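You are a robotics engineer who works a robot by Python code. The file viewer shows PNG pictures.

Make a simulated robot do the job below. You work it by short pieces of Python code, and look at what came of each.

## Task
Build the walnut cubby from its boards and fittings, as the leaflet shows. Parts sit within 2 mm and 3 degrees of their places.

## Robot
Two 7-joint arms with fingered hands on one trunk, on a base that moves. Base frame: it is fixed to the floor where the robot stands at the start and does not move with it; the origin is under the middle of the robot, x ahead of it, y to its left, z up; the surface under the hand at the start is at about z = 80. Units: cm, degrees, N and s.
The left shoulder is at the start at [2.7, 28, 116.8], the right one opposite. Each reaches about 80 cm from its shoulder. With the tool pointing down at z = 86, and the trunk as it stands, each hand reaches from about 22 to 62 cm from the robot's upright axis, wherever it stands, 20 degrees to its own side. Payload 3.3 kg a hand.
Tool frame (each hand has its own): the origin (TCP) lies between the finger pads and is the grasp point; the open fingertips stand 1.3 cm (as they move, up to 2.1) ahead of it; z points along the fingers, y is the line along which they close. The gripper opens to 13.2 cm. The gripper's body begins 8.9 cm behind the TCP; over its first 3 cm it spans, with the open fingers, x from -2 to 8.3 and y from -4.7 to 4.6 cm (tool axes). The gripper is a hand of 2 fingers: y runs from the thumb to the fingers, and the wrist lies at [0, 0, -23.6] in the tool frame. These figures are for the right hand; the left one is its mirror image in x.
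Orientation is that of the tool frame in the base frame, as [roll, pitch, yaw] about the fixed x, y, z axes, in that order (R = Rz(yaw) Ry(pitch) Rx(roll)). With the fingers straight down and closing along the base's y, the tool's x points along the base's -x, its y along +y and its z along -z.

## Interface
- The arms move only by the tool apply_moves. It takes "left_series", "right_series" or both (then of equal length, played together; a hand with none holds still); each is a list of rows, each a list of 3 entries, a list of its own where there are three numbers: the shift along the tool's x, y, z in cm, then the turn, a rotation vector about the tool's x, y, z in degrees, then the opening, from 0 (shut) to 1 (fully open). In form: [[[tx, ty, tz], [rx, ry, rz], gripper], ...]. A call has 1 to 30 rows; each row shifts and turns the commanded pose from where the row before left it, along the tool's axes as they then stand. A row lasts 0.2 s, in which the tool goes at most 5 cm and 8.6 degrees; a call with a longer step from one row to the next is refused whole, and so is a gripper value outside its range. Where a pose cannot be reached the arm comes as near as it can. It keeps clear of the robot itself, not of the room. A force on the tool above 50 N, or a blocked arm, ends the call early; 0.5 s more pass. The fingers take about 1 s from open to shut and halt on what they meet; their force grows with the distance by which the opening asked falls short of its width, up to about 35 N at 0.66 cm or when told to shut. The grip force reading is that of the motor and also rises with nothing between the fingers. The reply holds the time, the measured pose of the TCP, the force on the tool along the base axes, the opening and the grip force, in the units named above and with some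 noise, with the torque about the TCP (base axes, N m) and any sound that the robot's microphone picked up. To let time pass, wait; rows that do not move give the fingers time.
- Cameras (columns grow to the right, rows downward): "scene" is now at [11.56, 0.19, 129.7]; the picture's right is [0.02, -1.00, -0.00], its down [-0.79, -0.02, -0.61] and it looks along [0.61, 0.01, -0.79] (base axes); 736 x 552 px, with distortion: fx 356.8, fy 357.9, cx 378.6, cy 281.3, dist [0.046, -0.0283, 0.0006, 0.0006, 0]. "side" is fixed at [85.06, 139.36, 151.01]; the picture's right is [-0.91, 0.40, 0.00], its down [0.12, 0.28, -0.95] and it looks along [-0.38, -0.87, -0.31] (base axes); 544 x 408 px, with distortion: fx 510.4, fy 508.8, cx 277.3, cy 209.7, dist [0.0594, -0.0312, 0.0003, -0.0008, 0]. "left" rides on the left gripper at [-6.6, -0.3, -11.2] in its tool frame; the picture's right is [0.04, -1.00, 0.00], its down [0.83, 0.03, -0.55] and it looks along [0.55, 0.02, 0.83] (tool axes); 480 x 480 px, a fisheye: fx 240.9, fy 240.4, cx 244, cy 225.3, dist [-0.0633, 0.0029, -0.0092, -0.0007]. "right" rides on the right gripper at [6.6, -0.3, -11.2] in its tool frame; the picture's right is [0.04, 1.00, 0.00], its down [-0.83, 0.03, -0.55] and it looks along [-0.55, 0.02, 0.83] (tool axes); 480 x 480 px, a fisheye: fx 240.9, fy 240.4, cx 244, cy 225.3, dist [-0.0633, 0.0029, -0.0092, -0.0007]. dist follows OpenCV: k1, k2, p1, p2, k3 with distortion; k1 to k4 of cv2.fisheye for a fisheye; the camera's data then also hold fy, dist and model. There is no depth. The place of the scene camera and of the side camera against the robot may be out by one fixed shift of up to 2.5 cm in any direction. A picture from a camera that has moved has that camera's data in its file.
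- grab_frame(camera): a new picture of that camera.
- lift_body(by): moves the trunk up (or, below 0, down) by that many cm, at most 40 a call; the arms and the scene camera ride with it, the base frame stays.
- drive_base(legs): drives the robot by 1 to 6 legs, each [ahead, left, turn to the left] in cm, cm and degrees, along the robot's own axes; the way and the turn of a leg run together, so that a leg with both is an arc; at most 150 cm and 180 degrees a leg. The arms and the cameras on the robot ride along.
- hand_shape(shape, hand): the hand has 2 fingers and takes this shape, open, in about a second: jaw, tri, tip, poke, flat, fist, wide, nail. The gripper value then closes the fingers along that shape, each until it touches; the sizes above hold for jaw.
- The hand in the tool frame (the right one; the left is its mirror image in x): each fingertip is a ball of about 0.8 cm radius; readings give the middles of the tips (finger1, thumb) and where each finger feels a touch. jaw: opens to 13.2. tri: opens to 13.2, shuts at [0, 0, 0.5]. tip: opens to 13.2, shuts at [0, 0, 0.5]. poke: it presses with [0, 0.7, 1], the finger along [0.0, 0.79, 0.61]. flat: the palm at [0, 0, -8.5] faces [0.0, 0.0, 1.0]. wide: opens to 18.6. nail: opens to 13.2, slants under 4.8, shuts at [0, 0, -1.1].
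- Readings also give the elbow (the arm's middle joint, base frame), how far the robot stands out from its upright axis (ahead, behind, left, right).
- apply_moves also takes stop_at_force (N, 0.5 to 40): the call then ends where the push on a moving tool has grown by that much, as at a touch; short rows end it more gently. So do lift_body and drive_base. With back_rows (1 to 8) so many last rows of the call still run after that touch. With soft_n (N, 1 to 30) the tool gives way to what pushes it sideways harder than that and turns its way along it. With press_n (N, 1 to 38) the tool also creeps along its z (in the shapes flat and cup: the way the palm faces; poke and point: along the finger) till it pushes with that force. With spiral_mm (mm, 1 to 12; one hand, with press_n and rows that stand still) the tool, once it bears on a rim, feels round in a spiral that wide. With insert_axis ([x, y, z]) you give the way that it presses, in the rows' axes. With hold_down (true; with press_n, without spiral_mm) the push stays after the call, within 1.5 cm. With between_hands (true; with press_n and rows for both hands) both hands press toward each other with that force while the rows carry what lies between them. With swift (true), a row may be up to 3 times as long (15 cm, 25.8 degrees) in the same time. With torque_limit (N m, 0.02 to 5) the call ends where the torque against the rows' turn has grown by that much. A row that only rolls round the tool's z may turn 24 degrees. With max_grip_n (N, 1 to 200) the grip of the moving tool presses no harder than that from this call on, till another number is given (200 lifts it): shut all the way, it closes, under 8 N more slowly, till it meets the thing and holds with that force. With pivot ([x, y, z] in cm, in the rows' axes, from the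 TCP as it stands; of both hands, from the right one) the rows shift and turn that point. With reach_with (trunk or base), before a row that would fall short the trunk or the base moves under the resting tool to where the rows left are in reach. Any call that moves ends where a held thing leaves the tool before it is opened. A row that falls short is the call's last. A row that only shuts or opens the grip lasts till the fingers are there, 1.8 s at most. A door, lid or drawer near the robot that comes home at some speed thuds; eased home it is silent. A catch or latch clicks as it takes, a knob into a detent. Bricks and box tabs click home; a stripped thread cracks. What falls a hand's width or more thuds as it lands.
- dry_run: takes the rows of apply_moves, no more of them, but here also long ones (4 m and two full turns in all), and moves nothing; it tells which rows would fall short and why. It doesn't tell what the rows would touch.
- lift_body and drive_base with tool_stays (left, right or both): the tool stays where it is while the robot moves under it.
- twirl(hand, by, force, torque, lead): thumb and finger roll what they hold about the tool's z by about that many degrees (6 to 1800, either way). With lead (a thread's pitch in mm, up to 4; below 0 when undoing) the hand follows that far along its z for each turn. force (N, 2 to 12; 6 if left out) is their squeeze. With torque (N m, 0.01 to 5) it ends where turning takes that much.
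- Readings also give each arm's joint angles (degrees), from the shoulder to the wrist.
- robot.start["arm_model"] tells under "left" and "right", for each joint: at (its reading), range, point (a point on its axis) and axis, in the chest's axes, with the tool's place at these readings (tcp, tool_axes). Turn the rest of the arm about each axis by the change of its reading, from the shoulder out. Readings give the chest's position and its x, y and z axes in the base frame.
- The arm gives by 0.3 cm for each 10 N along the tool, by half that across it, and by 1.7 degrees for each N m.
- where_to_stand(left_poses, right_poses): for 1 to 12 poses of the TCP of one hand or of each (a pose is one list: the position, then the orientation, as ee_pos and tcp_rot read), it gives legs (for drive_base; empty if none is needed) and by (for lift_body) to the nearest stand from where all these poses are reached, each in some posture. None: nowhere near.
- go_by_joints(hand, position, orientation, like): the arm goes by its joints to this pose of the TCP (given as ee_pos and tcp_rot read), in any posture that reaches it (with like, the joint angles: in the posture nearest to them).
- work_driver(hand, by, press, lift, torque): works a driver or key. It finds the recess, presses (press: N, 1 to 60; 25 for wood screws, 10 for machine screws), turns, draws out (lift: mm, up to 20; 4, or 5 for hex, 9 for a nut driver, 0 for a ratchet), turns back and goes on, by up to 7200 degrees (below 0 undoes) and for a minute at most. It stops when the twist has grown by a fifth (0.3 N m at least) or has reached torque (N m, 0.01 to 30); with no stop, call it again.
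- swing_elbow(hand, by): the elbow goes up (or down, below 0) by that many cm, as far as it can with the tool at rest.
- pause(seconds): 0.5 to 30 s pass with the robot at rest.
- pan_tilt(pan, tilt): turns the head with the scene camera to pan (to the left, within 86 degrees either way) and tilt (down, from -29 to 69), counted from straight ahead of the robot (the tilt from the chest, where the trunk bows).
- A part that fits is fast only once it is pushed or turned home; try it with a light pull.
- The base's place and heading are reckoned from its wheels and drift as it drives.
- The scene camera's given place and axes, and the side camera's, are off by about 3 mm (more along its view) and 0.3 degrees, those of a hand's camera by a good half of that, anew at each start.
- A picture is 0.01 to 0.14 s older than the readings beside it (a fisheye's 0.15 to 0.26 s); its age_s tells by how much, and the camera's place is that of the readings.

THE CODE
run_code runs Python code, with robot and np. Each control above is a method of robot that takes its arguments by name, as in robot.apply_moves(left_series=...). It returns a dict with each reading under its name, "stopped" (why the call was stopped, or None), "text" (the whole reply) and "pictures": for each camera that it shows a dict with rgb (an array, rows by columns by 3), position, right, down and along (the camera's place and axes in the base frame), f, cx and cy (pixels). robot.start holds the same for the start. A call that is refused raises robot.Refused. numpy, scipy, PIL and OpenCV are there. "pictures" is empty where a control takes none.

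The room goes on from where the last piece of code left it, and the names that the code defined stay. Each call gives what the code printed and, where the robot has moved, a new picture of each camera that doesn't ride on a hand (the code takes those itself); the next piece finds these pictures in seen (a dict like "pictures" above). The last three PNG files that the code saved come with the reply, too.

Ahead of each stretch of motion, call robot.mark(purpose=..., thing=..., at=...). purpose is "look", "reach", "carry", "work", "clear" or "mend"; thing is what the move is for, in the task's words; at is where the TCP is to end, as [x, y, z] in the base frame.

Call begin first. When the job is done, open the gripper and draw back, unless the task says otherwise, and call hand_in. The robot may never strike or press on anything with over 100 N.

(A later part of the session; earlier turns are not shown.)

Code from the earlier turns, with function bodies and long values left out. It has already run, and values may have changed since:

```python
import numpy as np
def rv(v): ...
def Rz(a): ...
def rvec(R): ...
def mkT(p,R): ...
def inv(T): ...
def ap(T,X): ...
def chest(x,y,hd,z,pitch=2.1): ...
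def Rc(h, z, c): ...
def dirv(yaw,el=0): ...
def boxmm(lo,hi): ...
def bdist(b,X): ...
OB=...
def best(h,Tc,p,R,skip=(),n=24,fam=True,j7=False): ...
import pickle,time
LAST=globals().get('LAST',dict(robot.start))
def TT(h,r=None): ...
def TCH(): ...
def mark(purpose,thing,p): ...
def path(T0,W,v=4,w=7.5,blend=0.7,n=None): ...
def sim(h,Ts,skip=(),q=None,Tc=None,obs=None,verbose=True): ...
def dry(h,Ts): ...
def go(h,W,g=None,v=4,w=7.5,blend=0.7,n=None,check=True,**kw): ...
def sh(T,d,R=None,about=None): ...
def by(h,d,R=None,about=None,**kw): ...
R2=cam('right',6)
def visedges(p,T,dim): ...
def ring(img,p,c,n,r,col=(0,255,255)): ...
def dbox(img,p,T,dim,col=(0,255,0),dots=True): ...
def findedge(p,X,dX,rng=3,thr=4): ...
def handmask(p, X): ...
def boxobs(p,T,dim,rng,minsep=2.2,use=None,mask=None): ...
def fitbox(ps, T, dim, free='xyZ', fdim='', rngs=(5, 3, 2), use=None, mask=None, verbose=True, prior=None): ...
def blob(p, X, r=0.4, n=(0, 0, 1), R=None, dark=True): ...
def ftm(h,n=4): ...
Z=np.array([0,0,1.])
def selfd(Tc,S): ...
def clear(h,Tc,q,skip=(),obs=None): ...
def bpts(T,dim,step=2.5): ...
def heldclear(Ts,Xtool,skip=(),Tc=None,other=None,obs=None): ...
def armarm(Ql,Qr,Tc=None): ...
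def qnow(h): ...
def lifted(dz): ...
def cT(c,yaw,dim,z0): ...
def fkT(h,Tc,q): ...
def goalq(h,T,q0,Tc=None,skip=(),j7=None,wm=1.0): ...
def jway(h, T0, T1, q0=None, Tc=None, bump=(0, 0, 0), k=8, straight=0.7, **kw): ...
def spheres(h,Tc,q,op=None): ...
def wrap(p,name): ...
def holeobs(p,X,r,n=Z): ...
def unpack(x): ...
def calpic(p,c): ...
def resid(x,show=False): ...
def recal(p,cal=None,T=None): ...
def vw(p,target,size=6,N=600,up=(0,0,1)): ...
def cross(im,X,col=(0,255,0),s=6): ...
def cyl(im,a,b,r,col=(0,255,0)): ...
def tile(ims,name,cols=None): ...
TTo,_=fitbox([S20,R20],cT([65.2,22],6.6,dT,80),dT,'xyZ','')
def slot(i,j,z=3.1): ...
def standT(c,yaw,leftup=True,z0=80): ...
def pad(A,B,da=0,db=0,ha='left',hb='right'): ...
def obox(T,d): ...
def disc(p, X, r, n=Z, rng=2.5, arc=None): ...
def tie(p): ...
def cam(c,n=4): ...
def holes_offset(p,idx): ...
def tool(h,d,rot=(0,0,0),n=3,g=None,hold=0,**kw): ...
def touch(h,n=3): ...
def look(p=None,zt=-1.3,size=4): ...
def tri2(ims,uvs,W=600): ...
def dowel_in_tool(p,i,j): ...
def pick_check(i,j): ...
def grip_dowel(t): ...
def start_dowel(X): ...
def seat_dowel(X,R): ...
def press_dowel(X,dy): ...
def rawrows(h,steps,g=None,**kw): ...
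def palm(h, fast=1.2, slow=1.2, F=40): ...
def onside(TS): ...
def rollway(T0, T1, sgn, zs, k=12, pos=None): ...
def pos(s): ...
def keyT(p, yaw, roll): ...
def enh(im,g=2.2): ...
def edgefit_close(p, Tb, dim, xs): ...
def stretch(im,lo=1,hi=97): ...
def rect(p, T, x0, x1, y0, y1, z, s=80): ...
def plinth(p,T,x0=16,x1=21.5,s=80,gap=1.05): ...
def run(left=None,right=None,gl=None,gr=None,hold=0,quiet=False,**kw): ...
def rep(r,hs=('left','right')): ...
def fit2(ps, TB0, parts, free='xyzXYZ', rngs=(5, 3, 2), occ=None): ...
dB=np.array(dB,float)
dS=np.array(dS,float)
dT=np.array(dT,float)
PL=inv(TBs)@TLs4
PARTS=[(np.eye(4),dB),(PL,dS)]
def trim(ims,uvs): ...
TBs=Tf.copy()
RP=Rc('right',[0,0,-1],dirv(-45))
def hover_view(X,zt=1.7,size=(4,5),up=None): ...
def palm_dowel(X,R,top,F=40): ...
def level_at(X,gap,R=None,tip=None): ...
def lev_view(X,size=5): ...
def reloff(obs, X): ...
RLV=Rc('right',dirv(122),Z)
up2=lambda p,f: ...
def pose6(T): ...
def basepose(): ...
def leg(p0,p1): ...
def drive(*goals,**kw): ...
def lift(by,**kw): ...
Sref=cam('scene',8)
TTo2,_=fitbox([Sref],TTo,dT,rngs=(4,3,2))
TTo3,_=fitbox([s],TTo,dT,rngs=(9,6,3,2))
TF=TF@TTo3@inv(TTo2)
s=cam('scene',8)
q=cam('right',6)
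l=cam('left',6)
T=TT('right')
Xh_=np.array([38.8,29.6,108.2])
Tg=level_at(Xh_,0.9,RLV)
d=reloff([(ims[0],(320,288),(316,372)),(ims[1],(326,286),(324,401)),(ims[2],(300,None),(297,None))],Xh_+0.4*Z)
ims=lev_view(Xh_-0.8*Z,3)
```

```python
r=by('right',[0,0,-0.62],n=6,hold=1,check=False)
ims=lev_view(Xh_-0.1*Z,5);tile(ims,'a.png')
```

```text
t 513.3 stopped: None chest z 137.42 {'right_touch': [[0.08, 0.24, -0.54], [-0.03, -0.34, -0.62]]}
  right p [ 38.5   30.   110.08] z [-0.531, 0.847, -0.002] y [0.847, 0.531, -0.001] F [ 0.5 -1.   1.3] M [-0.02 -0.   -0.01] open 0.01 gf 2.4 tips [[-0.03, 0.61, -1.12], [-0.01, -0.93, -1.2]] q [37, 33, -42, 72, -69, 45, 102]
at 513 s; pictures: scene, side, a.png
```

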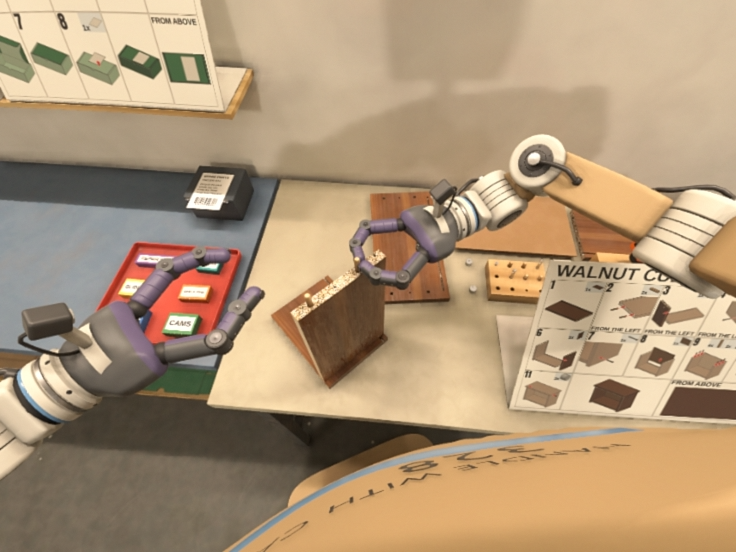

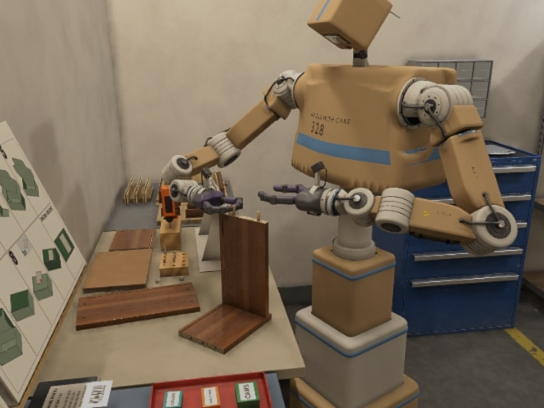

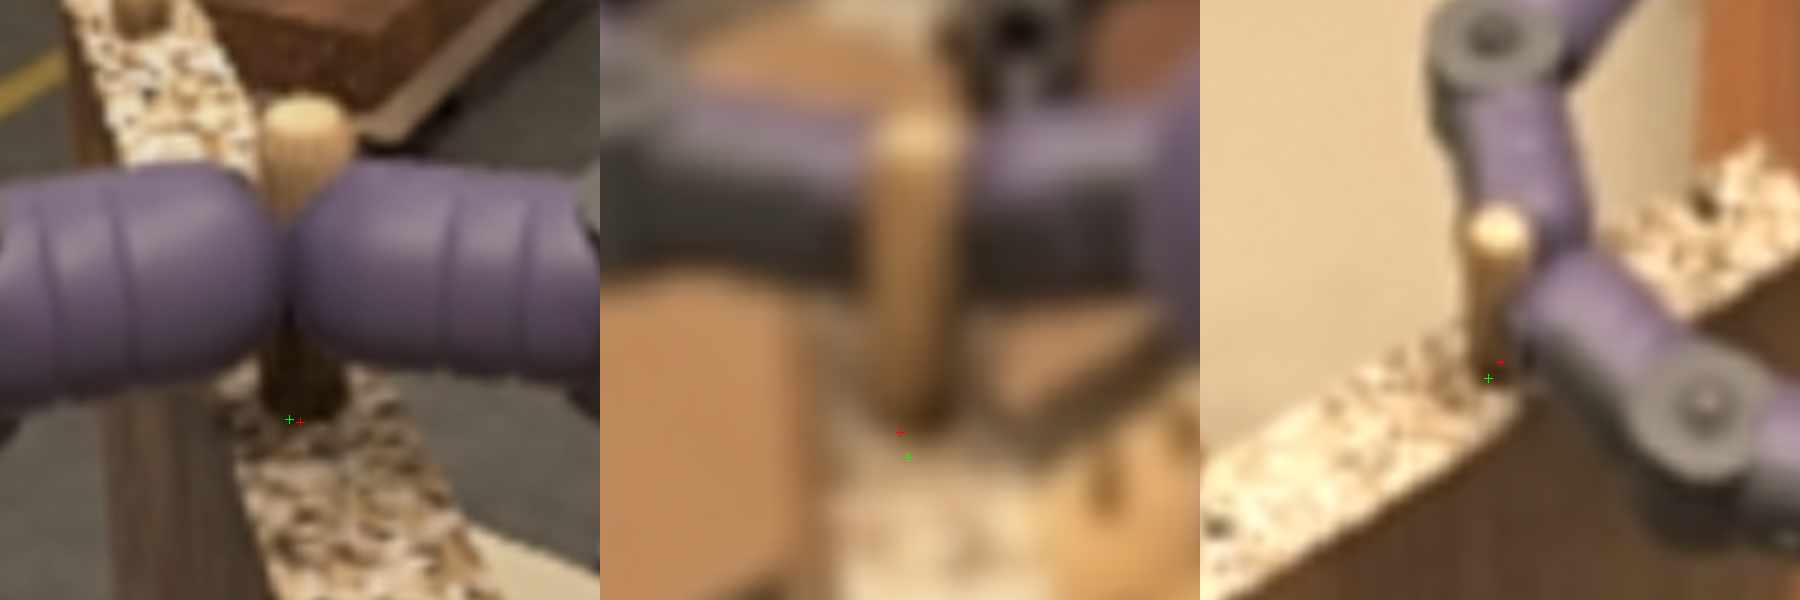

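```python
r=by('right',[0,0,-0.33],n=4,hold=2,check=False)
ims=lev_view(Xh_-0.1*Z,5);tile(ims,'a.png')
```

```text
t 514.6 stopped: None chest z 137.41 {'left_mean force': [0.01, 0.36, -0.62], 'right_mean force': [-0.28, -1.0, 1.75], 'right_touch': [[0.07, 0.36, -0.48], [0.02, -0.4, -0.53]]}
  right p [ 38.56  30.06 109.62] z [-0.53, 0.848, -0.003] y [0.848, 0.53, -0.002] F [-0.2 -1.3  1.8] M [-0.02  0.01  0.03] open 0.07 gf 2.7 tips [[0.04, 0.73, -1.11], [-0.03, -1.06, -1.22]] q [37, 33, -43, 71, -69, 46, 101]
at 515 s; pictures: scene, side, a.png
```

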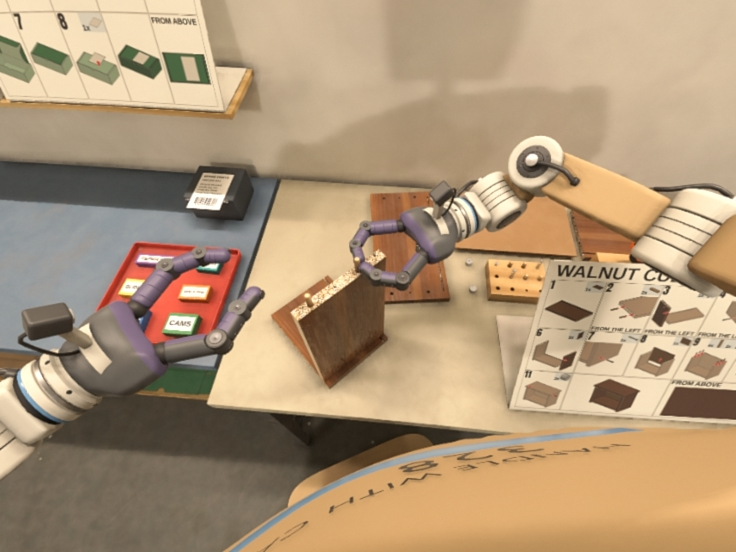

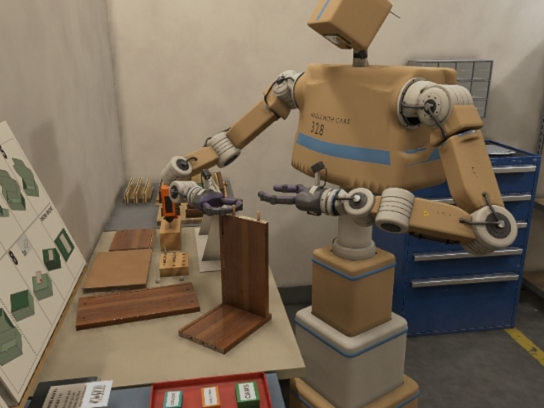

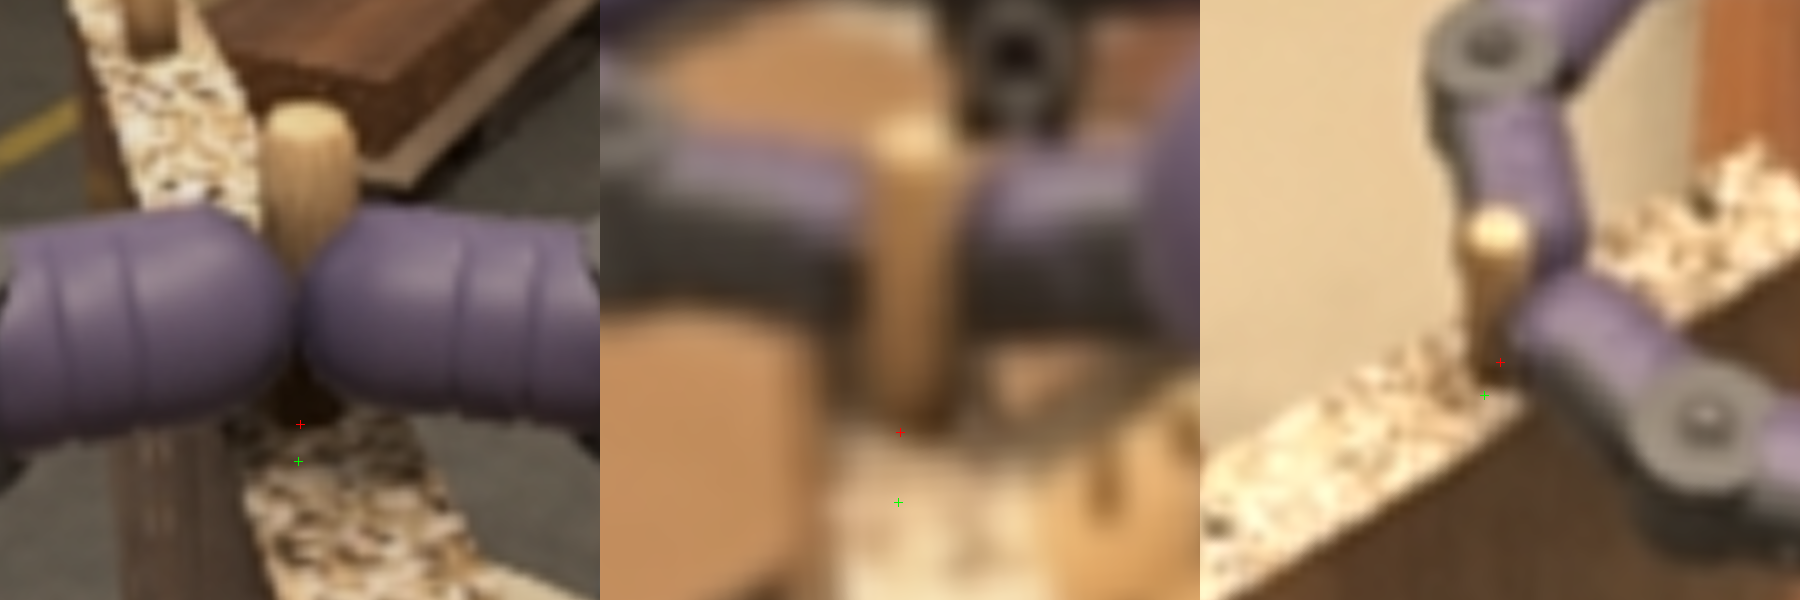

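```python
mark("clear","dowel",TT('right')[:3,3]-2.5*dirv(122))
T=TT('right')
r=run(right=[T]*3+path(T,[sh(T,-2.5*dirv(122)+[0,0,0.6])],v=1),gr=0.14,hold=1)
ims=lev_view(Xh_-0.1*Z,5);tile(ims,'a.png')
```

```text
t 517.2 stopped: None chest z 137.41 {}
  right p [ 39.9   27.85 110.33] z [-0.53, 0.848, -0.002] y [0.848, 0.53, -0.001] F [-0.   1.1 -0.6] M [0.01 0.01 0.  ] open 1.81 gf 0.0 tips [[0.08, 1.8, -1.01], [-0.03, -1.8, -1.15]] q [39, 36, -44, 70, -71, 49, 99]
at 517 s; pictures: scene, side, a.png
```

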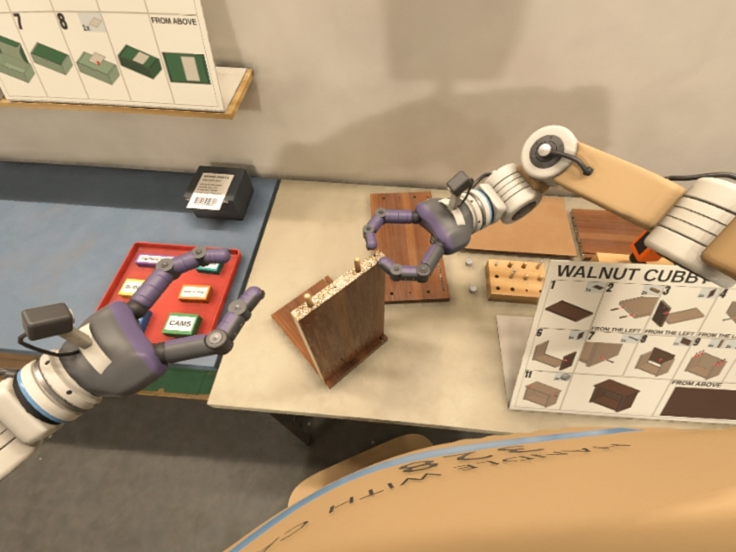

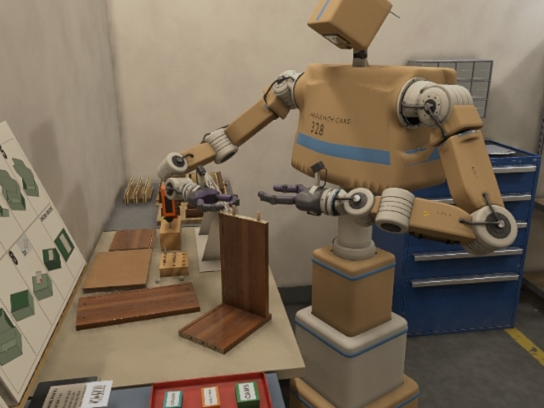

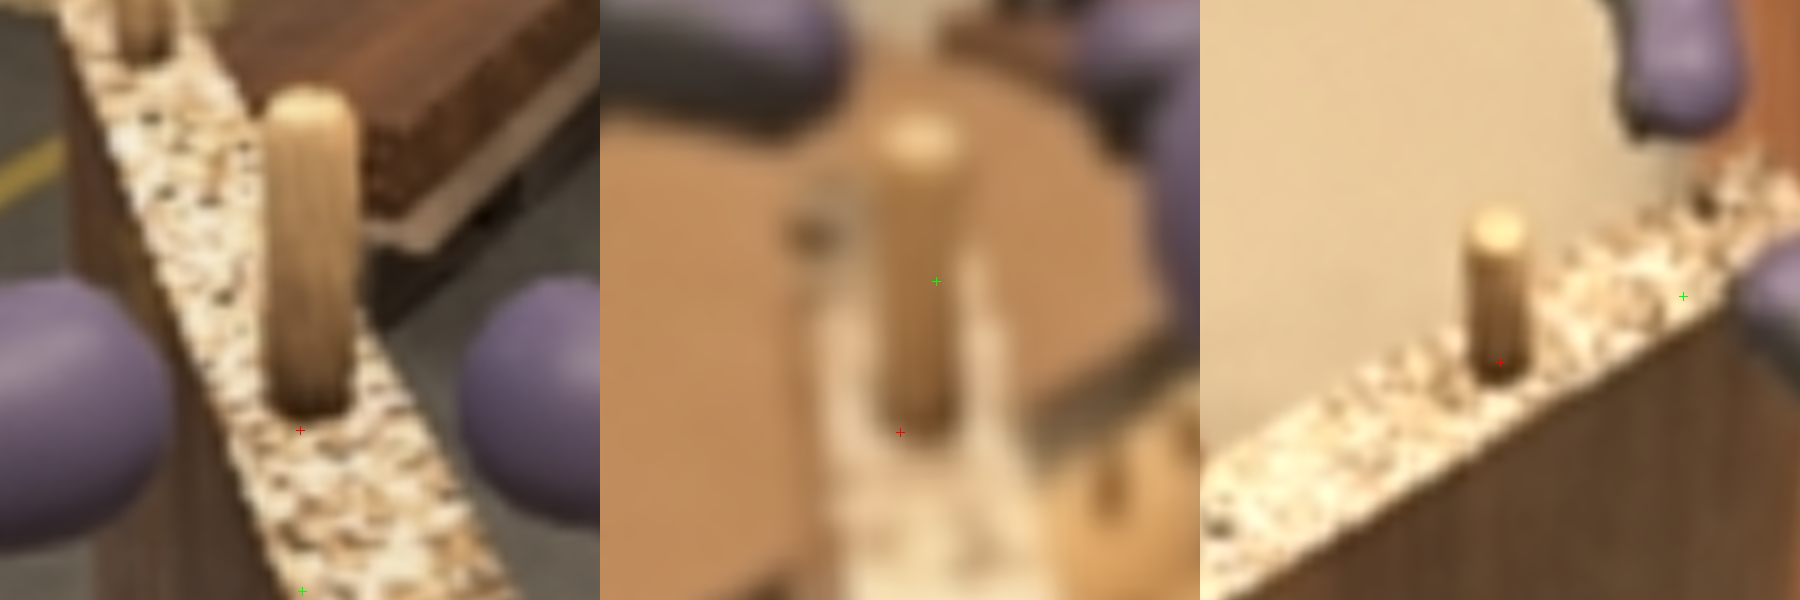

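```python
R0_=TT('right');L0_=TT('left');Xb=np.array([38.78,29.6,108.2]);Xfr=Xb+8*dirv(135)
Tu=mkT(Xb+[0,0,5.5],RP);Tg=mkT(Xb+[0,0,2.75-9.0+0.9],RP)
W=[sh(R0_,[0.5,-0.8,3.5])]+jway('right',sh(R0_,[0.5,-0.8,5]),sh(Tu,[0,0,2]),bump=(1,-2,3),j7=-10)+[Tu,Tg]
B=path(R0_,W,v=3.5,w=8,blend=0.6)
A=path(L0_,[sh(L0_,6*dirv(135)+[0,0,-3]),sh(L0_,7*dirv(135)+[0,0,-12])],v=2.5);A+=[A[-1]]*(len(B)-len(A))
obsL={'b':obox(TBs,dB),'leaf':OB['leaf'],'d':boxmm([33,29,108],[39.3,35.7,111.1])}
QR,_,c=sim('right',B,obs=obsL);QL,_,_=sim('left',A);armarm(QL,QR);print(c.round(1))
gR=np.interp(np.arange(len(B)),[0,4,12],[0.14,0.14,0.75])
FO=np.array([[0,s*y,z] for s in (1,-1) for y,z in ((5.7,0.5),(5.8,-4),(3,-8.5))]);print(np.array([bdist(obox(TBs,dB),ap(T,FO)).min() for T in B]).round(1))
print(dry('right',B).split('\n')[0],dry('left',A).split('\n')[0])
```

```text
sim right n 31 err 0.0@10 clear 0.6 d@30 margin 6 j5@9 qend [  99.    3. -114.   93.  -66.    8.  -20.]
sim left n 31 err 0.0@5 clear 9.3 self@4 margin 20 j4@0 qend [ -6.  41. -23. 103. -35.  30. 111.]
arm-arm 22.6@30
[4.1 6.1 7.3 7.6 7.7 7.6 7.5 7.4 7.2 7.1 7.1 7.  7.  7.  7.1 7.2 7.4 7.5 7.7 7.9 8.1 8.3 8.4 8.4 8.4 8.1 6.6 3.8 1.9 1.8 0.6]
[5.5 7.2 8.  8.3 8.3 8.1 7.9 7.6 7.2 6.9 6.6 6.3 6.1 6.  6.  6.  6.1 6.2 6.4 6.6 6.9 7.2 7.6 7.9 8.2 8.2 7.2 5.3 4.9 4.9 3.8]
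every row is in reach every row is in reach
at 517 s; pictures: scene, side
```

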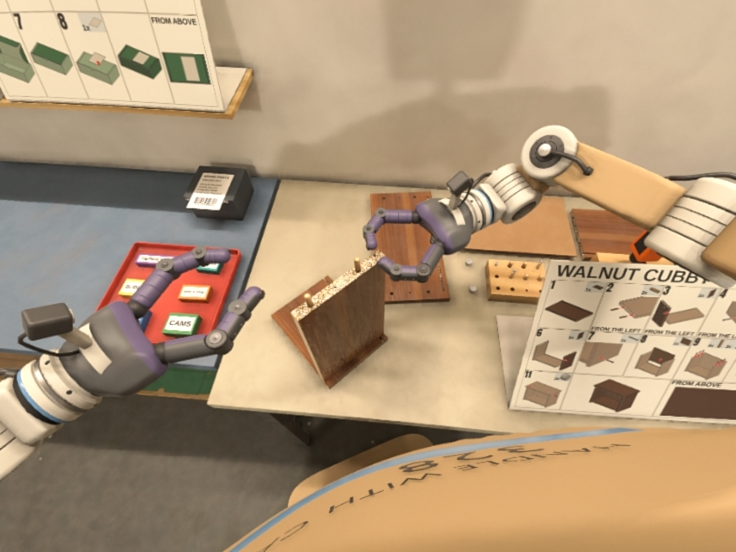

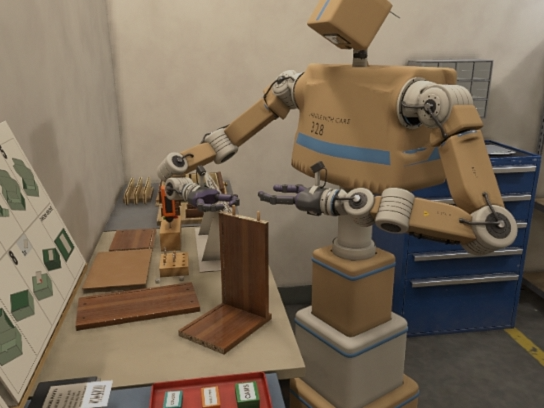

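```python
mark("work","dowel",Xb+[0,0,1.05-9.0])
r=run(left=A,right=B,gr=gR,hold=2,max_grip_n=200)
q=cam('right',4);l=cam('left',4);T=TT('right')
ims=[enh(vw(q,Xb+1.5*Z,6,600),1.5),vw(l,Xb+1.5*Z,9,600)]
for im in ims: cyl(im,Xb,Xb+2.7*Z,0.4);cross(im,ap(T,[0,0,-9]),(255,0,0))
tile(ims,'a.png')
```

```text
t 525.8 stopped: None chest z 137.31 {'left_mean force': [-0.19, -0.03, -0.13], 'right_mean force': [0.09, 0.16, -0.32]}
  left p [ 26.26  46.31 105.73] z [0.711, -0.703, -0.003] y [0.703, 0.711, -0.002] F [0.3 0.4 0.1] M [-0.01 -0.   -0.01] open 4.79 gf 0.1 tips [[-0.03, 3.15, 0.5], [0.0, -3.23, 0.4]] q [-6, 41, -23, 104, -35, 28, 111]
  right p [ 38.74  29.64 102.69] z [0.004, 0.001, -1.0] y [-0.708, -0.706, -0.003] F [ 0.3 -1.1  0.2] M [0.02 0.01 0.01] open 9.59 gf 0.1 tips [[0.03, 5.65, 0.52], [-0.05, -5.86, 0.49]] q [104, 2, -120, 96, -59, 10, -16]
at 526 s; pictures: scene, side, a.png
```

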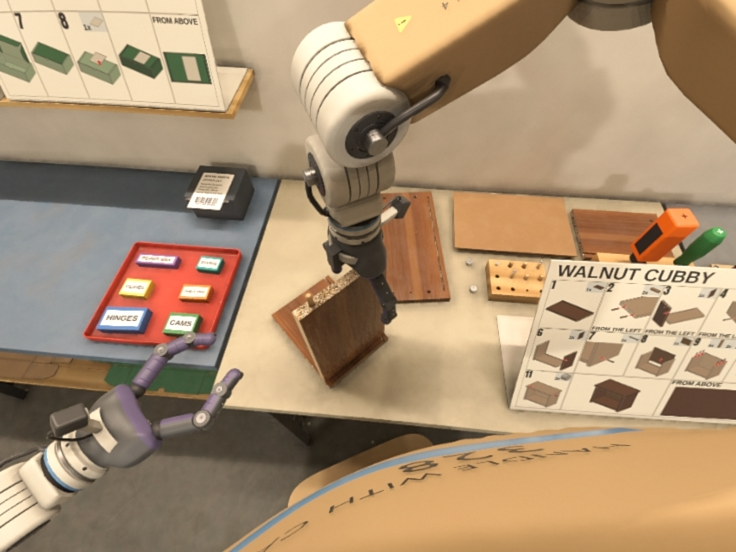

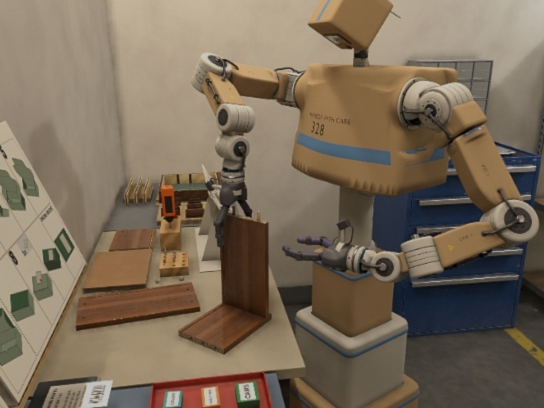

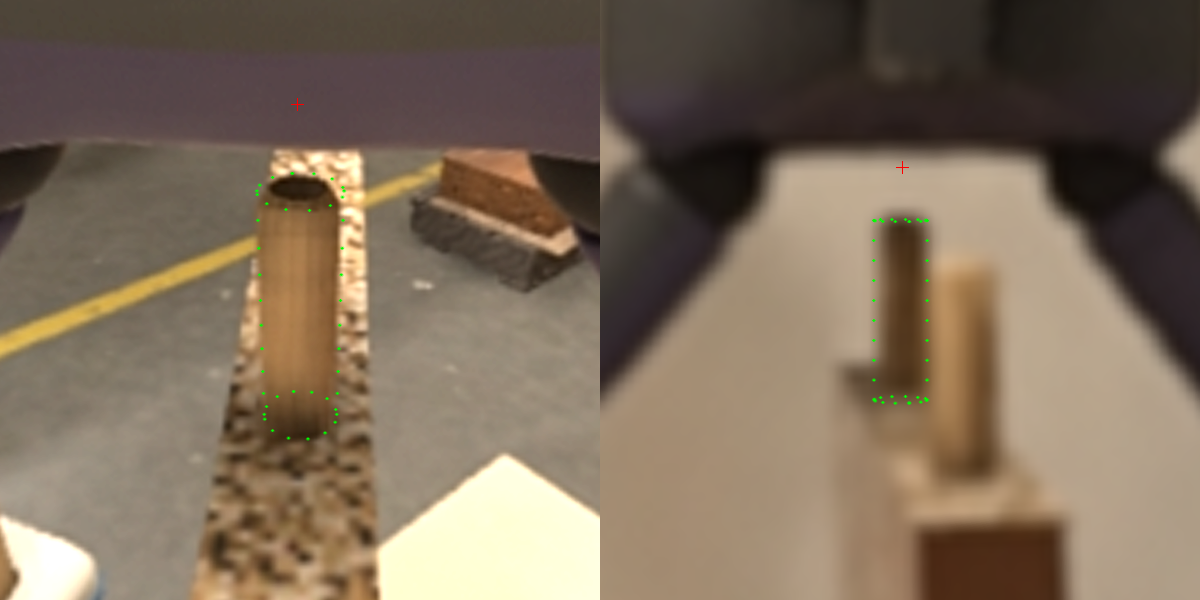

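```python
r=palm('right',fast=3.0,slow=1.6,F=40);print('proud',round(TT('right')[2,3]+8.95-108.2,2))
l=cam('left',3);im1=vw(l,Xb+1.5*Z,9,600)
assert r['stopped'] and abs(TT('right')[2,3]+8.95-108.2-1.05)<0.25
mark("work","dowel",Xfr+[0,0,1.05-9.0])
W=[mkT([*(Xb[:2]+0.8*dirv(135)[:2]),103.2],RP),mkT([*(Xfr[:2]-0.8*dirv(135)[:2]),103.4],RP),mkT([*Xfr[:2],102.6],RP)]
r=go('right',W,v=2.2,blend=0.4,hold=1,check=False,quiet=True)
l=cam('left',3);im2=vw(l,Xfr+1.5*Z,9,600)
r=palm('right',fast=2.7,slow=1.6,F=40);print('proud',round(TT('right')[2,3]+8.95-108.2,2))
l=cam('left',3);tile([im1,im2,vw(l,Xfr+1.5*Z,9,600)],'a.png')
```

```text
went 2.39 p [ 39.03  29.9  100.3 ] F [-0.5  0.7  5.2] [-0.03  0.06 -0.01] stopped in row 23 (right hand): the force on the tool changed by as much as was asked; the commanded pose now lies on the row's line, as far along as the tool got
proud 1.05
went 2.05 p [ 33.22  35.53 100.36] F [0.8 1.  5.5] [-0.1   0.12  0.02] stopped in row 21 (right hand): the force on the tool changed by as much as was asked; the commanded pose now lies on the row's line, as far along as the tool got
proud 1.11
at 537 s; pictures: scene, side, a.png
```

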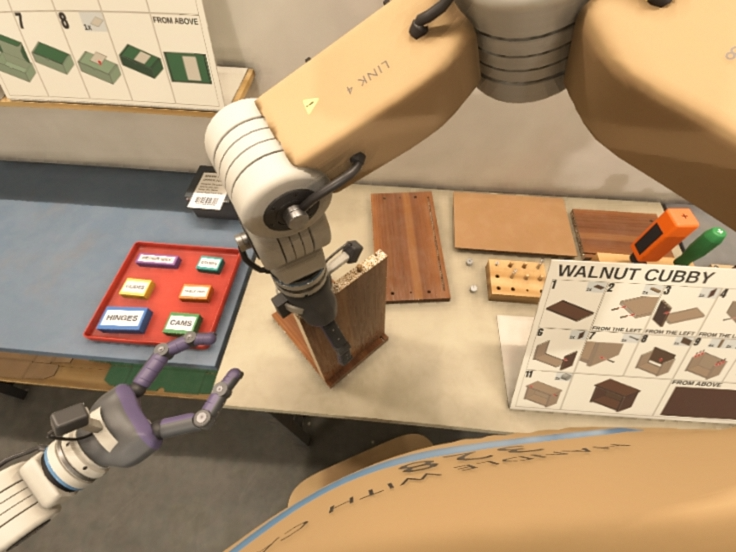

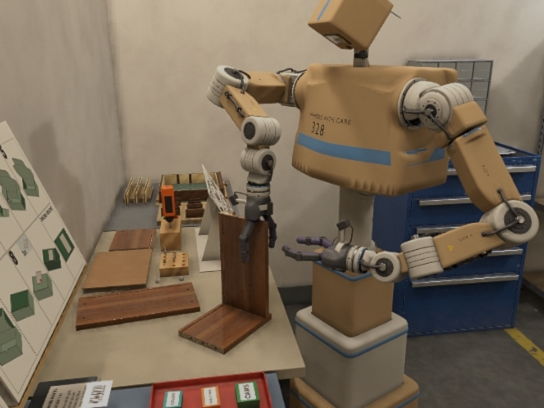

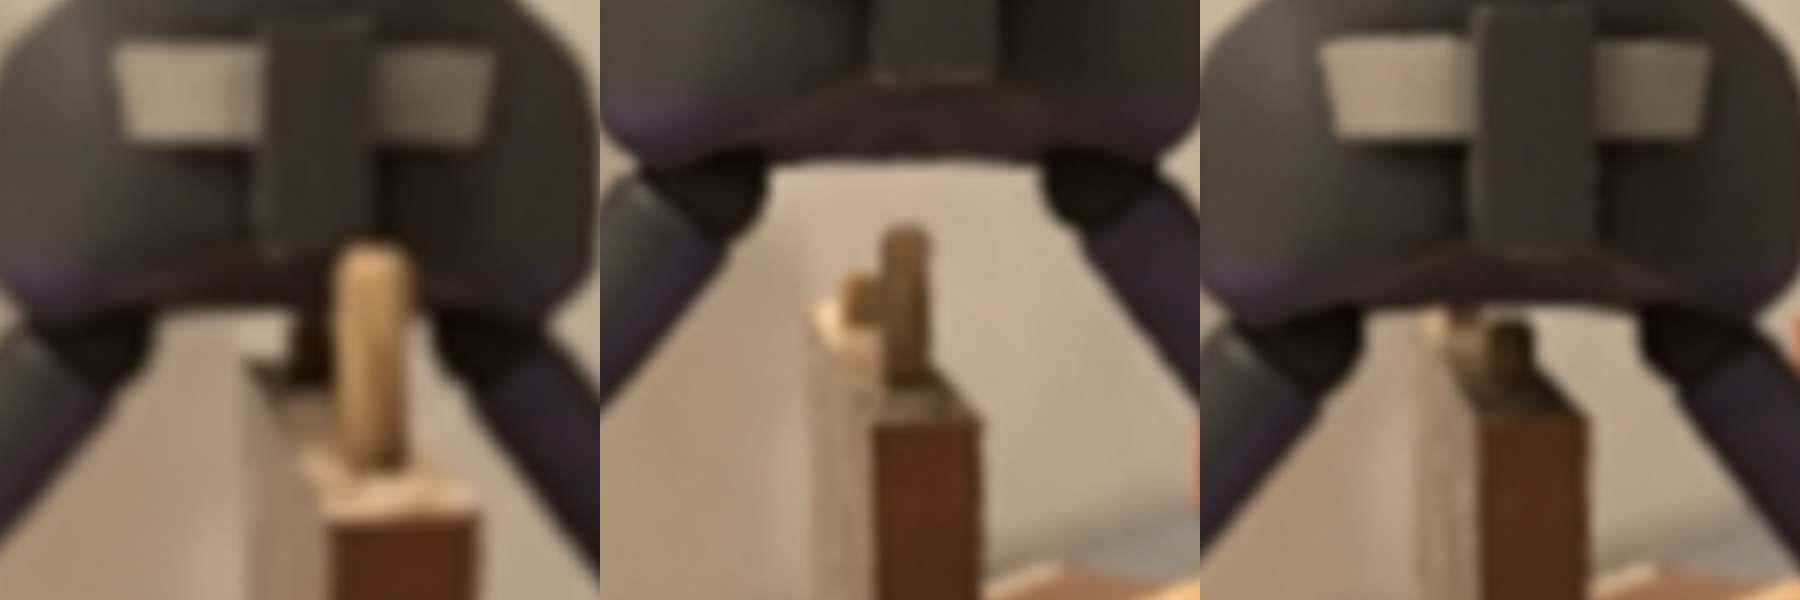

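```python
s=cam('scene',6)
TRs=mkT([62.5,-19,80],Rz(-90))
TRs,_=fitbox([s,R2,Sref],TRs,dS,rngs=(9,6,3,2),verbose=2)
ims=[vw(p,ap(TRs,dS/2),34,500) for p in (s,R2,Sref)]
for im in ims: dbox(im['rgb'],im,TRs,dS)
tile(ims,'a.png')
PR=mkT([-1.6,0,18.8],np.c_[[0,0,-1],[0,1,0],[1,0,0]]);print(np.linalg.det(PR[:3,:3]))
OB['Lb']=obox(TBs,dB);OB['Ls']=obox(TBs@PL,dS);OB['top']=obox(TTo,dT)
cR=ap(TRs,[10,7.5,0.82]);res=[]
for x in (3,6):
  for y in (-15,-5,5,12):
    for hd in (0,15,30,40):
      for z in (120,128):
        Tc=chest(x,y,hd,z);sc,qq,c=best('right',Tc,cR,Rc('right',[0,0,-1],dirv(90)),skip=('table','top'),n=12)
        if sc>3: res.append((round(sc),x,y,hd,z,qq.round().astype(int).tolist(),c[:2]))
for r_ in sorted(res,reverse=True)[:25]: print(r_)
```

```text
fit c [ 70.11 -29.26  80.8 ] o [ 62.93 -19.03  80.  ] rpy [  0.     0.   -91.79] dim [20.  15.   1.6] n 225 mad 0.39
    scene [(0, 16, 1.38), (3, 30, -0.02), (4, 22, -0.03), (7, 10, 0.5)]
    right [(0, 12, -0.23), (3, 26, -0.87), (4, 12, -0.69), (7, 21, 0.07)]
    scene [(0, 30, 0.82), (3, 12, -1.33), (4, 22, 0.0), (7, 9, 0.11)]
1.0
(9, 6, 12, 40, 128, [56, 60, -118, 15, -43, 46, 111], (np.float64(2.4), 'holder'))
(9, 6, 12, 40, 120, [79, 74, -112, 34, -67, 26, 96], (np.float64(2.4), 'holder'))
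(9, 6, 5, 40, 128, [67, 67, -111, 42, -51, 23, 115], (np.float64(2.4), 'holder'))
(9, 6, 5, 40, 120, [72, 76, -88, 50, -73, 7, 105], (np.float64(2.4), 'holder'))
(9, 6, 5, 30, 128, [70, 40, -136, 16, -43, 46, 124], (np.float64(2.4), 'holder'))
(9, 6, 5, 30, 120, [86, 51, -119, 33, -67, 26, 108], (np.float64(2.4), 'holder'))
(9, 6, -5, 40, 128, [75, 61, -115, 55, -52, 15, 130], (np.float64(2.4), 'holder'))
(9, 6, -5, 40, 120, [83, 70, -101, 64, -71, 6, 126], (np.float64(2.4), 'holder'))
(9, 6, -5, 30, 128, [73, 32, -122, 17, -57, 33, 120], (np.float64(2.4), 'holder'))
(9, 6, -5, 30, 120, [91, 46, -122, 48, -64, 21, 127], (np.float64(2.4), 'holder'))
(9, 6, -15, 40, 128, [60, 48, -66, 40, -73, -13, 116], (np.float64(2.4), 'holder'))
(9, 6, -15, 40, 120, [91, 56, -113, 65, -67, 9, 141], (np.float64(2.4), 'holder'))
(9, 6, -15, 30, 128, [76, 20, -137, 20, -49, 39, 142], (np.float64(2.4), 'holder'))
(9, 6, -15, 30, 120, [91, 31, -127, 44, -62, 26, 139], (np.float64(2.4), 'holder'))
(9, 3, 5, 40, 128, [63, 53, -129, 15, -41, 48, 123], (np.float64(2.4), 'holder'))
(9, 3, 5, 40, 120, [78, 60, -108, 19, -72, 26, 94], (np.float64(2.4), 'holder'))
(9, 3, -5, 40, 128, [74, 52, -121, 34, -51, 28, 126], (np.float64(2.4), 'holder'))
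(9, 3, -5, 40, 120, [85, 61, -107, 46, -70, 13, 118], (np.float64(2.4), 'holder'))
(9, 3, -5, 30, 128, [57, 29, 13, 11, -14, -70, 12], (np.float64(2.4), 'holder'))
(9, 3, -15, 40, 128, [77, 40, -125, 33, -52, 28, 137], (np.float64(2.4), 'holder'))
(9, 3, -15, 40, 120, [90, 49, -117, 49, -66, 17, 134], (np.float64(2.4), 'holder'))
(7, 3, 12, 40, 120, [75, 61, -140, 15, -48, 56, 111], (np.float64(2.4), 'holder'))
(7, 3, -5, 30, 120, [85, 32, -140, 20, -58, 46, 125], (np.float64(2.4), 'holder'))
(6, 6, 12, 30, 120, [80, 49, -141, 15, -54, 52, 109], (np.float64(2.4), 'holder'))
at 537 s; pictures: a.png
```

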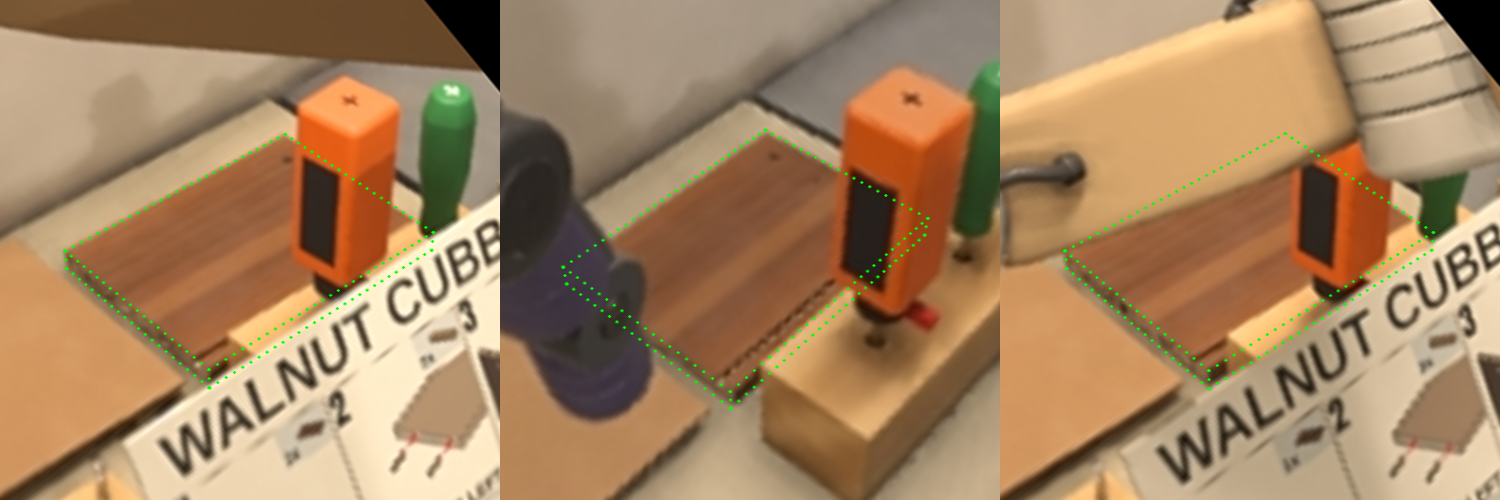

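```python
OB['holder']=boxmm([53,-36.5,80],[59.7,-18.5,88]);OB['block']=boxmm([50.5,-9.5,80],[61,3.5,86.5])
def sidepose(c,psi):   # right side, inner face up, back direction psi, centre c
    return mkT(np.array(c)-Rz(psi+90)@[10,7.5,0.8],Rz(psi+90))
def leftgrip(TS,off=4.6):
    R=Rc('left',-TS[:3,1],TS[:3,0]);return mkT(ap(TS,[10+off,15-9.1,0.8]),R)
def rightgrip(TS,s=1):
    return mkT(ap(TS,[10,7.5,0.82]),Rc('right',-TS[:3,2],s*TS[:3,0]))
t0=time.time();res=[]
for base in ((6,5,35,122),(6,8,40,122),(6,0,30,122),(6,-4,25,122),(6,8,15,122),(6,8,0,122),(3,15,10,122)):
    Tc=chest(*base);sa=best('right',Tc,cR,Rc('right',[0,0,-1],dirv(90)),skip=('table','top'),n=12)[0];out=[]
    for c,psi in (((50,12),0),((52,10),-15),((48,14),-15),((56,12),0),((56,14),15),((46,13),0),((54,16),15),((52,8),-25)):
        TS=sidepose([*c,93],psi);Lg=leftgrip(TS);Rg=rightgrip(TS,-1)
        sl,ql,cl=best('left',Tc,Lg[:3,3],Lg[:3,:3],n=12);sr,qr,cr=best('right',Tc,Rg[:3,3],Rg[:3,:3],n=12)
        bd=min(bdist(OB[k],bpts(TS,dS)).min() for k in ('leaf','Lb','sup1','sup1b'))
        out.append((c,psi,round(sl),cl and cl[1],round(sr),round(bd,1)))
    print(base,round(sa),out)
print(time.time()-t0)
```

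```text
(6, 5, 35, 122) 15 [((50, 12), 0, 3, 'self', 13, np.float64(4.0)), ((52, 10), -15, 8, 'Lb', 17, np.float64(4.6)), ((48, 14), -15, -9, 'Lb', 13, np.float64(1.6)), ((56, 12), 0, 1, 'self', 12, np.float64(7.8)), ((56, 14), 15, -3, None, 14, np.float64(6.3)), ((46, 13), 0, -4, 'self', 8, np.float64(1.5)), ((54, 16), 15, -2, 'Lb', 14, np.float64(3.5)), ((52, 8), -25, 11, 'Lb', 13, np.float64(3.6))]
(6, 8, 40, 122) 15 [((50, 12), 0, -1, 'self', 15, np.float64(4.0)), ((52, 10), -15, 2, 'self', 17, np.float64(4.6)), ((48, 14), -15, -9, 'Lb', 13, np.float64(1.6)), ((56, 12), 0, -4, None, 13, np.float64(7.8)), ((56, 14), 15, -6, None, 15, np.float64(6.3)), ((46, 13), 0, -5, 'self', 8, np.float64(1.5)), ((54, 16), 15, -4, None, 15, np.float64(3.5)), ((52, 8), -25, 1, 'self', 13, np.float64(3.6))]
(6, 0, 30, 122) 15 [((50, 12), 0, 4, 'Lb', 9, np.float64(4.0)), ((52, 10), -15, 8, 'Lb', 11, np.float64(4.6)), ((48, 14), -15, -9, 'Lb', 13, np.float64(1.6)), ((56, 12), 0, 11, 'Lb', 11, np.float64(7.8)), ((56, 14), 15, 7, 'Lb', 14, np.float64(6.3)), ((46, 13), 0, 6, 'self', 8, np.float64(1.5)), ((54, 16), 15, -2, 'Lb', 12, np.float64(3.5)), ((52, 8), -25, 11, 'Lb', 13, np.float64(3.6))]
(6, -4, 25, 122) 15 [((50, 12), 0, 4, 'Lb', 5, np.float64(4.0)), ((52, 10), -15, 8, 'Lb', 9, np.float64(4.6)), ((48, 14), -15, -9, 'Lb', 0, np.float64(1.6)), ((56, 12), 0, 11, 'Lb', -1, np.float64(7.8)), ((56, 14), 15, 7, 'Lb', -2, np.float64(6.3)), ((46, 13), 0, 8, 'self', 6, np.float64(1.5)), ((54, 16), 15, -2, 'Lb', -2, np.float64(3.5)), ((52, 8), -25, 11, 'Lb', 10, np.float64(3.6))]
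(6, 8, 15, 122) -4 [((50, 12), 0, 4, 'Lb', 11, np.float64(4.0)), ((52, 10), -15, 7, 'Lb', 10, np.float64(4.6)), ((48, 14), -15, -9, 'Lb', 11, np.float64(1.6)), ((56, 12), 0, 10, 'Lb', 10, np.float64(7.8)), ((56, 14), 15, 0, 'Lb', 3, np.float64(6.3)), ((46, 13), 0, -5, 'Lb', 8, np.float64(1.5)), ((54, 16), 15, -2, 'Lb', 1, np.float64(3.5)), ((52, 8), -25, 11, 'Lb', 10, np.float64(3.6))]
(6, 8, 0, 122) -11 [((50, 12), 0, -11, 'Lb', -3, np.float64(4.0)), ((52, 10), -15, 1, 'self', -2, np.float64(4.6)), ((48, 14), -15, -9, 'Lb', -2, np.float64(1.6)), ((56, 12), 0, 3, 'self', -4, np.float64(7.8)), ((56, 14), 15, -32, 'self', -5, np.float64(6.3)), ((46, 13), 0, -14, 'self', -1, np.float64(1.5)), ((54, 16), 15, -18, 'self', -5, np.float64(3.5)), ((52, 8), -25, 8, 'Lb', -1, np.float64(3.6))]
(3, 15, 10, 122) -8 [((50, 12), 0, 0, 'Lb', 13, np.float64(4.0)), ((52, 10), -15, 7, 'Lb', 11, np.float64(4.6)), ((48, 14), -15, -9, 'Lb', 10, np.float64(1.6)), ((56, 12), 0, 3, 'self', 9, np.float64(7.8)), ((56, 14), 15, -1, None, 3, np.float64(6.3)), ((46, 13), 0, 0, 'self', 8, np.float64(1.5)), ((54, 16), 15, -2, 'Lb', 4, np.float64(3.5)), ((52, 8), -25, 8, 'self', 9, np.float64(3.6))]
4.7716968059539795
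at 537 s; pictures: none, as the robot has not moved
```

```python
BP=(6,0,31);ZT=123;Tc1=chest(*BP,ZT);Tc0=TCH();x0=basepose();DZ=LAST['chest position'][2]-ZT
M01=mkT([x0[0],x0[1],DZ],Rz(x0[2]))@inv(mkT([BP[0],BP[1],0],Rz(BP[2])))   # pose at the new stand -> same arm pose now
TSh=sidepose([55,10.5,93],-8);Lg=leftgrip(TSh);Rg=rightgrip(TSh,-1);Lpre=sh(Lg,-12*Lg[:3,2])
Rpick=rightgrip(TRs,-1)
R0_=TT('right');L0_=TT('left')
# 1: now
Rpre=sh(Rpick,[-2,2,25]);Lpre0=sh(Lpre,[0,0,11])
B1=path(R0_,[sh(R0_,[0,0,13])]+jway('right',sh(R0_,[0,0,14]),M01@Rpre,j7=120,bump=(0,0,2),straight=0.9),v=4,w=8)
def rollkey(T0,T1,total,k=10):
    # like a straight move, but rolling about the tool's z by about 'total'
    e=rvec((T0[:3,:3]@Rz(total))@T1[:3,:3].T);W=[]
    for s_ in np.arange(1,k+1)/k: W.append(mkT(T0[:3,3]*(1-s_)+T1[:3,3]*s_,rv(-e*s_)@T0[:3,:3]@Rz(total*s_)))
    return W
La=sh(L0_,[-1,0,12]);Wl=rollkey(L0_,M01@Lpre0,270,12)
for T_,s_ in zip(Wl,np.arange(1,13)/12):
    T_[:3,3]=[np.interp(s_,[0,0.45,1],[L0_[i,3],La[i,3],(M01@Lpre0)[i,3]]) for i in range(3)]
A1=path(L0_,Wl,v=4,w=8.4);n=max(len(A1),len(B1));A1+=[A1[-1]]*(n-len(A1));B1+=[B1[-1]]*(n-len(B1))
QL,_,cl=sim('left',A1);QR,_,cr=sim('right',B1);armarm(QL,QR);print(cr.round(0),(M01@Lpre0)[:3,3],(M01@Rpre)[:3,3])
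# drive clearance
for f in np.linspace(0,1,6):
    Tc=chest(*(np.array(x0)*(1-f)+np.array(BP)*f),ZT+DZ);print(round(f,1),clear('left',Tc,QL[-1:]),clear('right',Tc,QR[-1:]))
# 2: at the new stand
B2=path(Rpre,[sh(Rpick,[0,0,12]),Rpick],v=3);QR2,_,c=sim('right',B2,q=QR[-1],Tc=Tc1,skip=('table',))
A2=path(Lpre0,[Lpre],v=3);QL2,_,c=sim('left',A2,q=QL[-1],Tc=Tc1)
def carryway(T0,T1):
    ang=(np.degrees(np.arctan2(T1[1,0],T1[0,0])-np.arctan2(T0[1,0],T0[0,0])))%360;W=[]
    for p,f in (((T0[0,3],T0[1,3],T0[2,3]+3),0),((T0[0,3]+0.3,T0[1,3]+6,88),0),((70,-11,91.5),0.04),((66,-2,93),0.35),((60,6,93),0.75),(T1[:3,3],1)): W.append(mkT(p,Rz(ang*f)@T0[:3,:3]))
    return W
B3=path(Rpick,carryway(Rpick,Rg),v=2.6,w=6);QR3,_,c=sim('right',B3,q=QR2[-1],Tc=Tc1,skip=('table',));XS=ap(inv(Rpick),bpts(TRs,dS))
heldclear(B3,XS,Tc=Tc1,other={'left':np.tile(QL2[-1],(len(B3),1))});armarm(np.tile(QL2[-1],(len(B3),1)),QR3,Tc1)
A3=path(Lpre,[Lg],v=2);QL3,_,c=sim('left',A3,q=QL2[-1],Tc=Tc1);armarm(QL3,np.tile(QR3[-1],(len(A3),1)),Tc1)
```

```text
sim left n 34 err 0.0@32 clear -2.3 self@31 margin 1 j7@32 qend [  17.   11.  -63.  115.   25.  -29. -171.]
sim right n 34 err 0.4@33 clear 2.5 Lb@0 margin 1 j3@12 qend [ 132.   48. -146.   63.  -83.   33.  126.]
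arm-arm 14.5@0
[ 3.  4.  6.  8.  9. 10. 10. 10. 11. 11. 11. 12. 12. 13. 13. 14. 14. 15. 15. 16. 17. 17. 18. 19. 19. 19. 19. 19. 19. 19. 19. 18. 17. 17.] [ 43.1   34.98 118.35] [ 61.33 -10.85 120.17]
0.0 (array([-1.19]), ['self']) (array([16.9]), ['wall'])
0.2 (array([-1.19]), ['self']) (array([15.49]), ['wall'])
0.4 (array([-1.19]), ['self']) (array([14.1]), ['wall'])
0.6 (array([-1.19]), ['self']) (array([12.75]), ['wall'])
0.8 (array([-1.19]), ['self']) (array([11.42]), ['wall'])
1.0 (array([-1.19]), ['self']) (array([10.12]), ['wall'])
sim right n 10 err 0.1@0 clear 3.7 holder@8 margin 1 j3@0 qend [  92.   49. -140.   49.  -48.   30.  135.]
sim left n 6 err 0.0@0 clear -1.4 self@3 margin 1 j7@0 qend [  15.   11.  -69.   95.   28.   -8. -165.]
sim right n 39 err 0.0@8 clear 3.7 holder@0 margin 1 j3@25 qend [ 117.   -0. -146.   76.  -39.   36.   30.]
held {'wall': (5.3, 14), 'table': (1.0, 0), 'drv': (3.8, 6), 'green': (4.4, 3), 'holder': (2.7, 0), 'block': (2.5, 5)}
arm-arm 7.9@38
sim left n 8 err 0.0@6 clear -0.5 self@0 margin 7 j7@0 qend [  29.   -8.  -64.   62.   22.   -0. -157.]
arm-arm 2.6@5
at 537 s; pictures: none, as the robot has not moved
```

```python
res=[]
for base in ((6,0,30,120),(6,-3,27,120),(6,-6,24,120),(4,-4,32,120),(6,3,33,119),(7,-8,20,120)):
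    Tc=chest(*base);sa,qa,_=best('right',Tc,cR,Rpick[:3,:3],skip=('table','top','holder'),n=12);sb=best('right',Tc,cR+[0,0,12],Rpick[:3,:3],n=12)[0]
    for c in ((58,4),(56,6),(60,6),(54,4),(58,8),(60,1)):
      for psi in (-25,-15,-5):
        TS=sidepose([*c,94.5],psi);Lg=leftgrip(TS);Rg=rightgrip(TS,-1);Lpre=sh(Lg,-11.5*Lg[:3,2])
        sl,ql,cl=best('left',Tc,Lg[:3,3],Lg[:3,:3],n=10,j7=True)
        if sl<8: continue
        sp,qp,cp=best('left',Tc,Lpre[:3,3],Lpre[:3,:3],n=10,j7=True);sr,qr,cr=best('right',Tc,Rg[:3,3],Rg[:3,:3],n=10)
        bd=min(bdist(OB[k],bpts(TS,dS)).min() for k in ('leaf','Lb','sup1','sup1b'))
        res.append((round(min(sa,sb,sl,sp,sr)),base,c,psi,round(sa),round(sb),round(sl),round(sp),cp and cp[:2],round(sr),round(bd,1)))
for r_ in sorted(res,key=lambda a:-a[0])[:14]: print(r_)
```

```text
(8, (6, 0, 30, 120), (58, 4), -15, 18, 9, 8, 13, (np.float64(3.3), 'Lb'), 8, np.float64(6.7))
(8, (6, 0, 30, 120), (56, 6), -15, 18, 9, 16, 11, (np.float64(2.7), 'Lb'), 8, np.float64(4.8))
(8, (4, -4, 32, 120), (56, 6), -5, 19, 8, 12, 8, (np.float64(1.9), 'self'), 8, np.float64(6.2))
(8, (4, -4, 32, 120), (58, 8), -5, 19, 8, 11, 17, (np.float64(4.2), 'Lb'), 9, np.float64(8.3))
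(7, (4, -4, 32, 120), (56, 6), -15, 19, 8, 16, 11, (np.float64(2.7), 'Lb'), 7, np.float64(4.8))
(7, (4, -4, 32, 120), (54, 4), -15, 19, 8, 17, 19, (np.float64(4.7), 'self'), 7, np.float64(2.7))
(6, (6, 0, 30, 120), (54, 4), -15, 18, 9, 15, 6, (np.float64(1.4), 'self'), 10, np.float64(2.7))
(5, (6, 0, 30, 120), (54, 4), -25, 18, 9, 18, 5, (np.float64(1.2), 'Lb'), 17, np.float64(1.8))
(5, (6, -6, 24, 120), (58, 4), -15, 13, 5, 21, 13, (np.float64(3.3), 'Lb'), 7, np.float64(6.7))
(5, (6, -6, 24, 120), (54, 4), -25, 13, 5, 18, 5, (np.float64(1.2), 'Lb'), 8, np.float64(1.8))
(5, (6, -6, 24, 120), (54, 4), -15, 13, 5, 21, 12, (np.float64(2.9), 'self'), 8, np.float64(2.7))
(5, (6, -6, 24, 120), (60, 1), -25, 13, 5, 11, 17, (np.float64(4.4), 'Lb'), 10, np.float64(7.5))
(5, (6, -6, 24, 120), (60, 1), -15, 13, 5, 11, 23, (np.float64(5.6), 'leaf'), 11, np.float64(8.8))
(5, (4, -4, 32, 120), (54, 4), -25, 19, 8, 18, 5, (np.float64(1.2), 'Lb'), 12, np.float64(1.8))
at 537 s; pictures: none, as the robot has not moved
```

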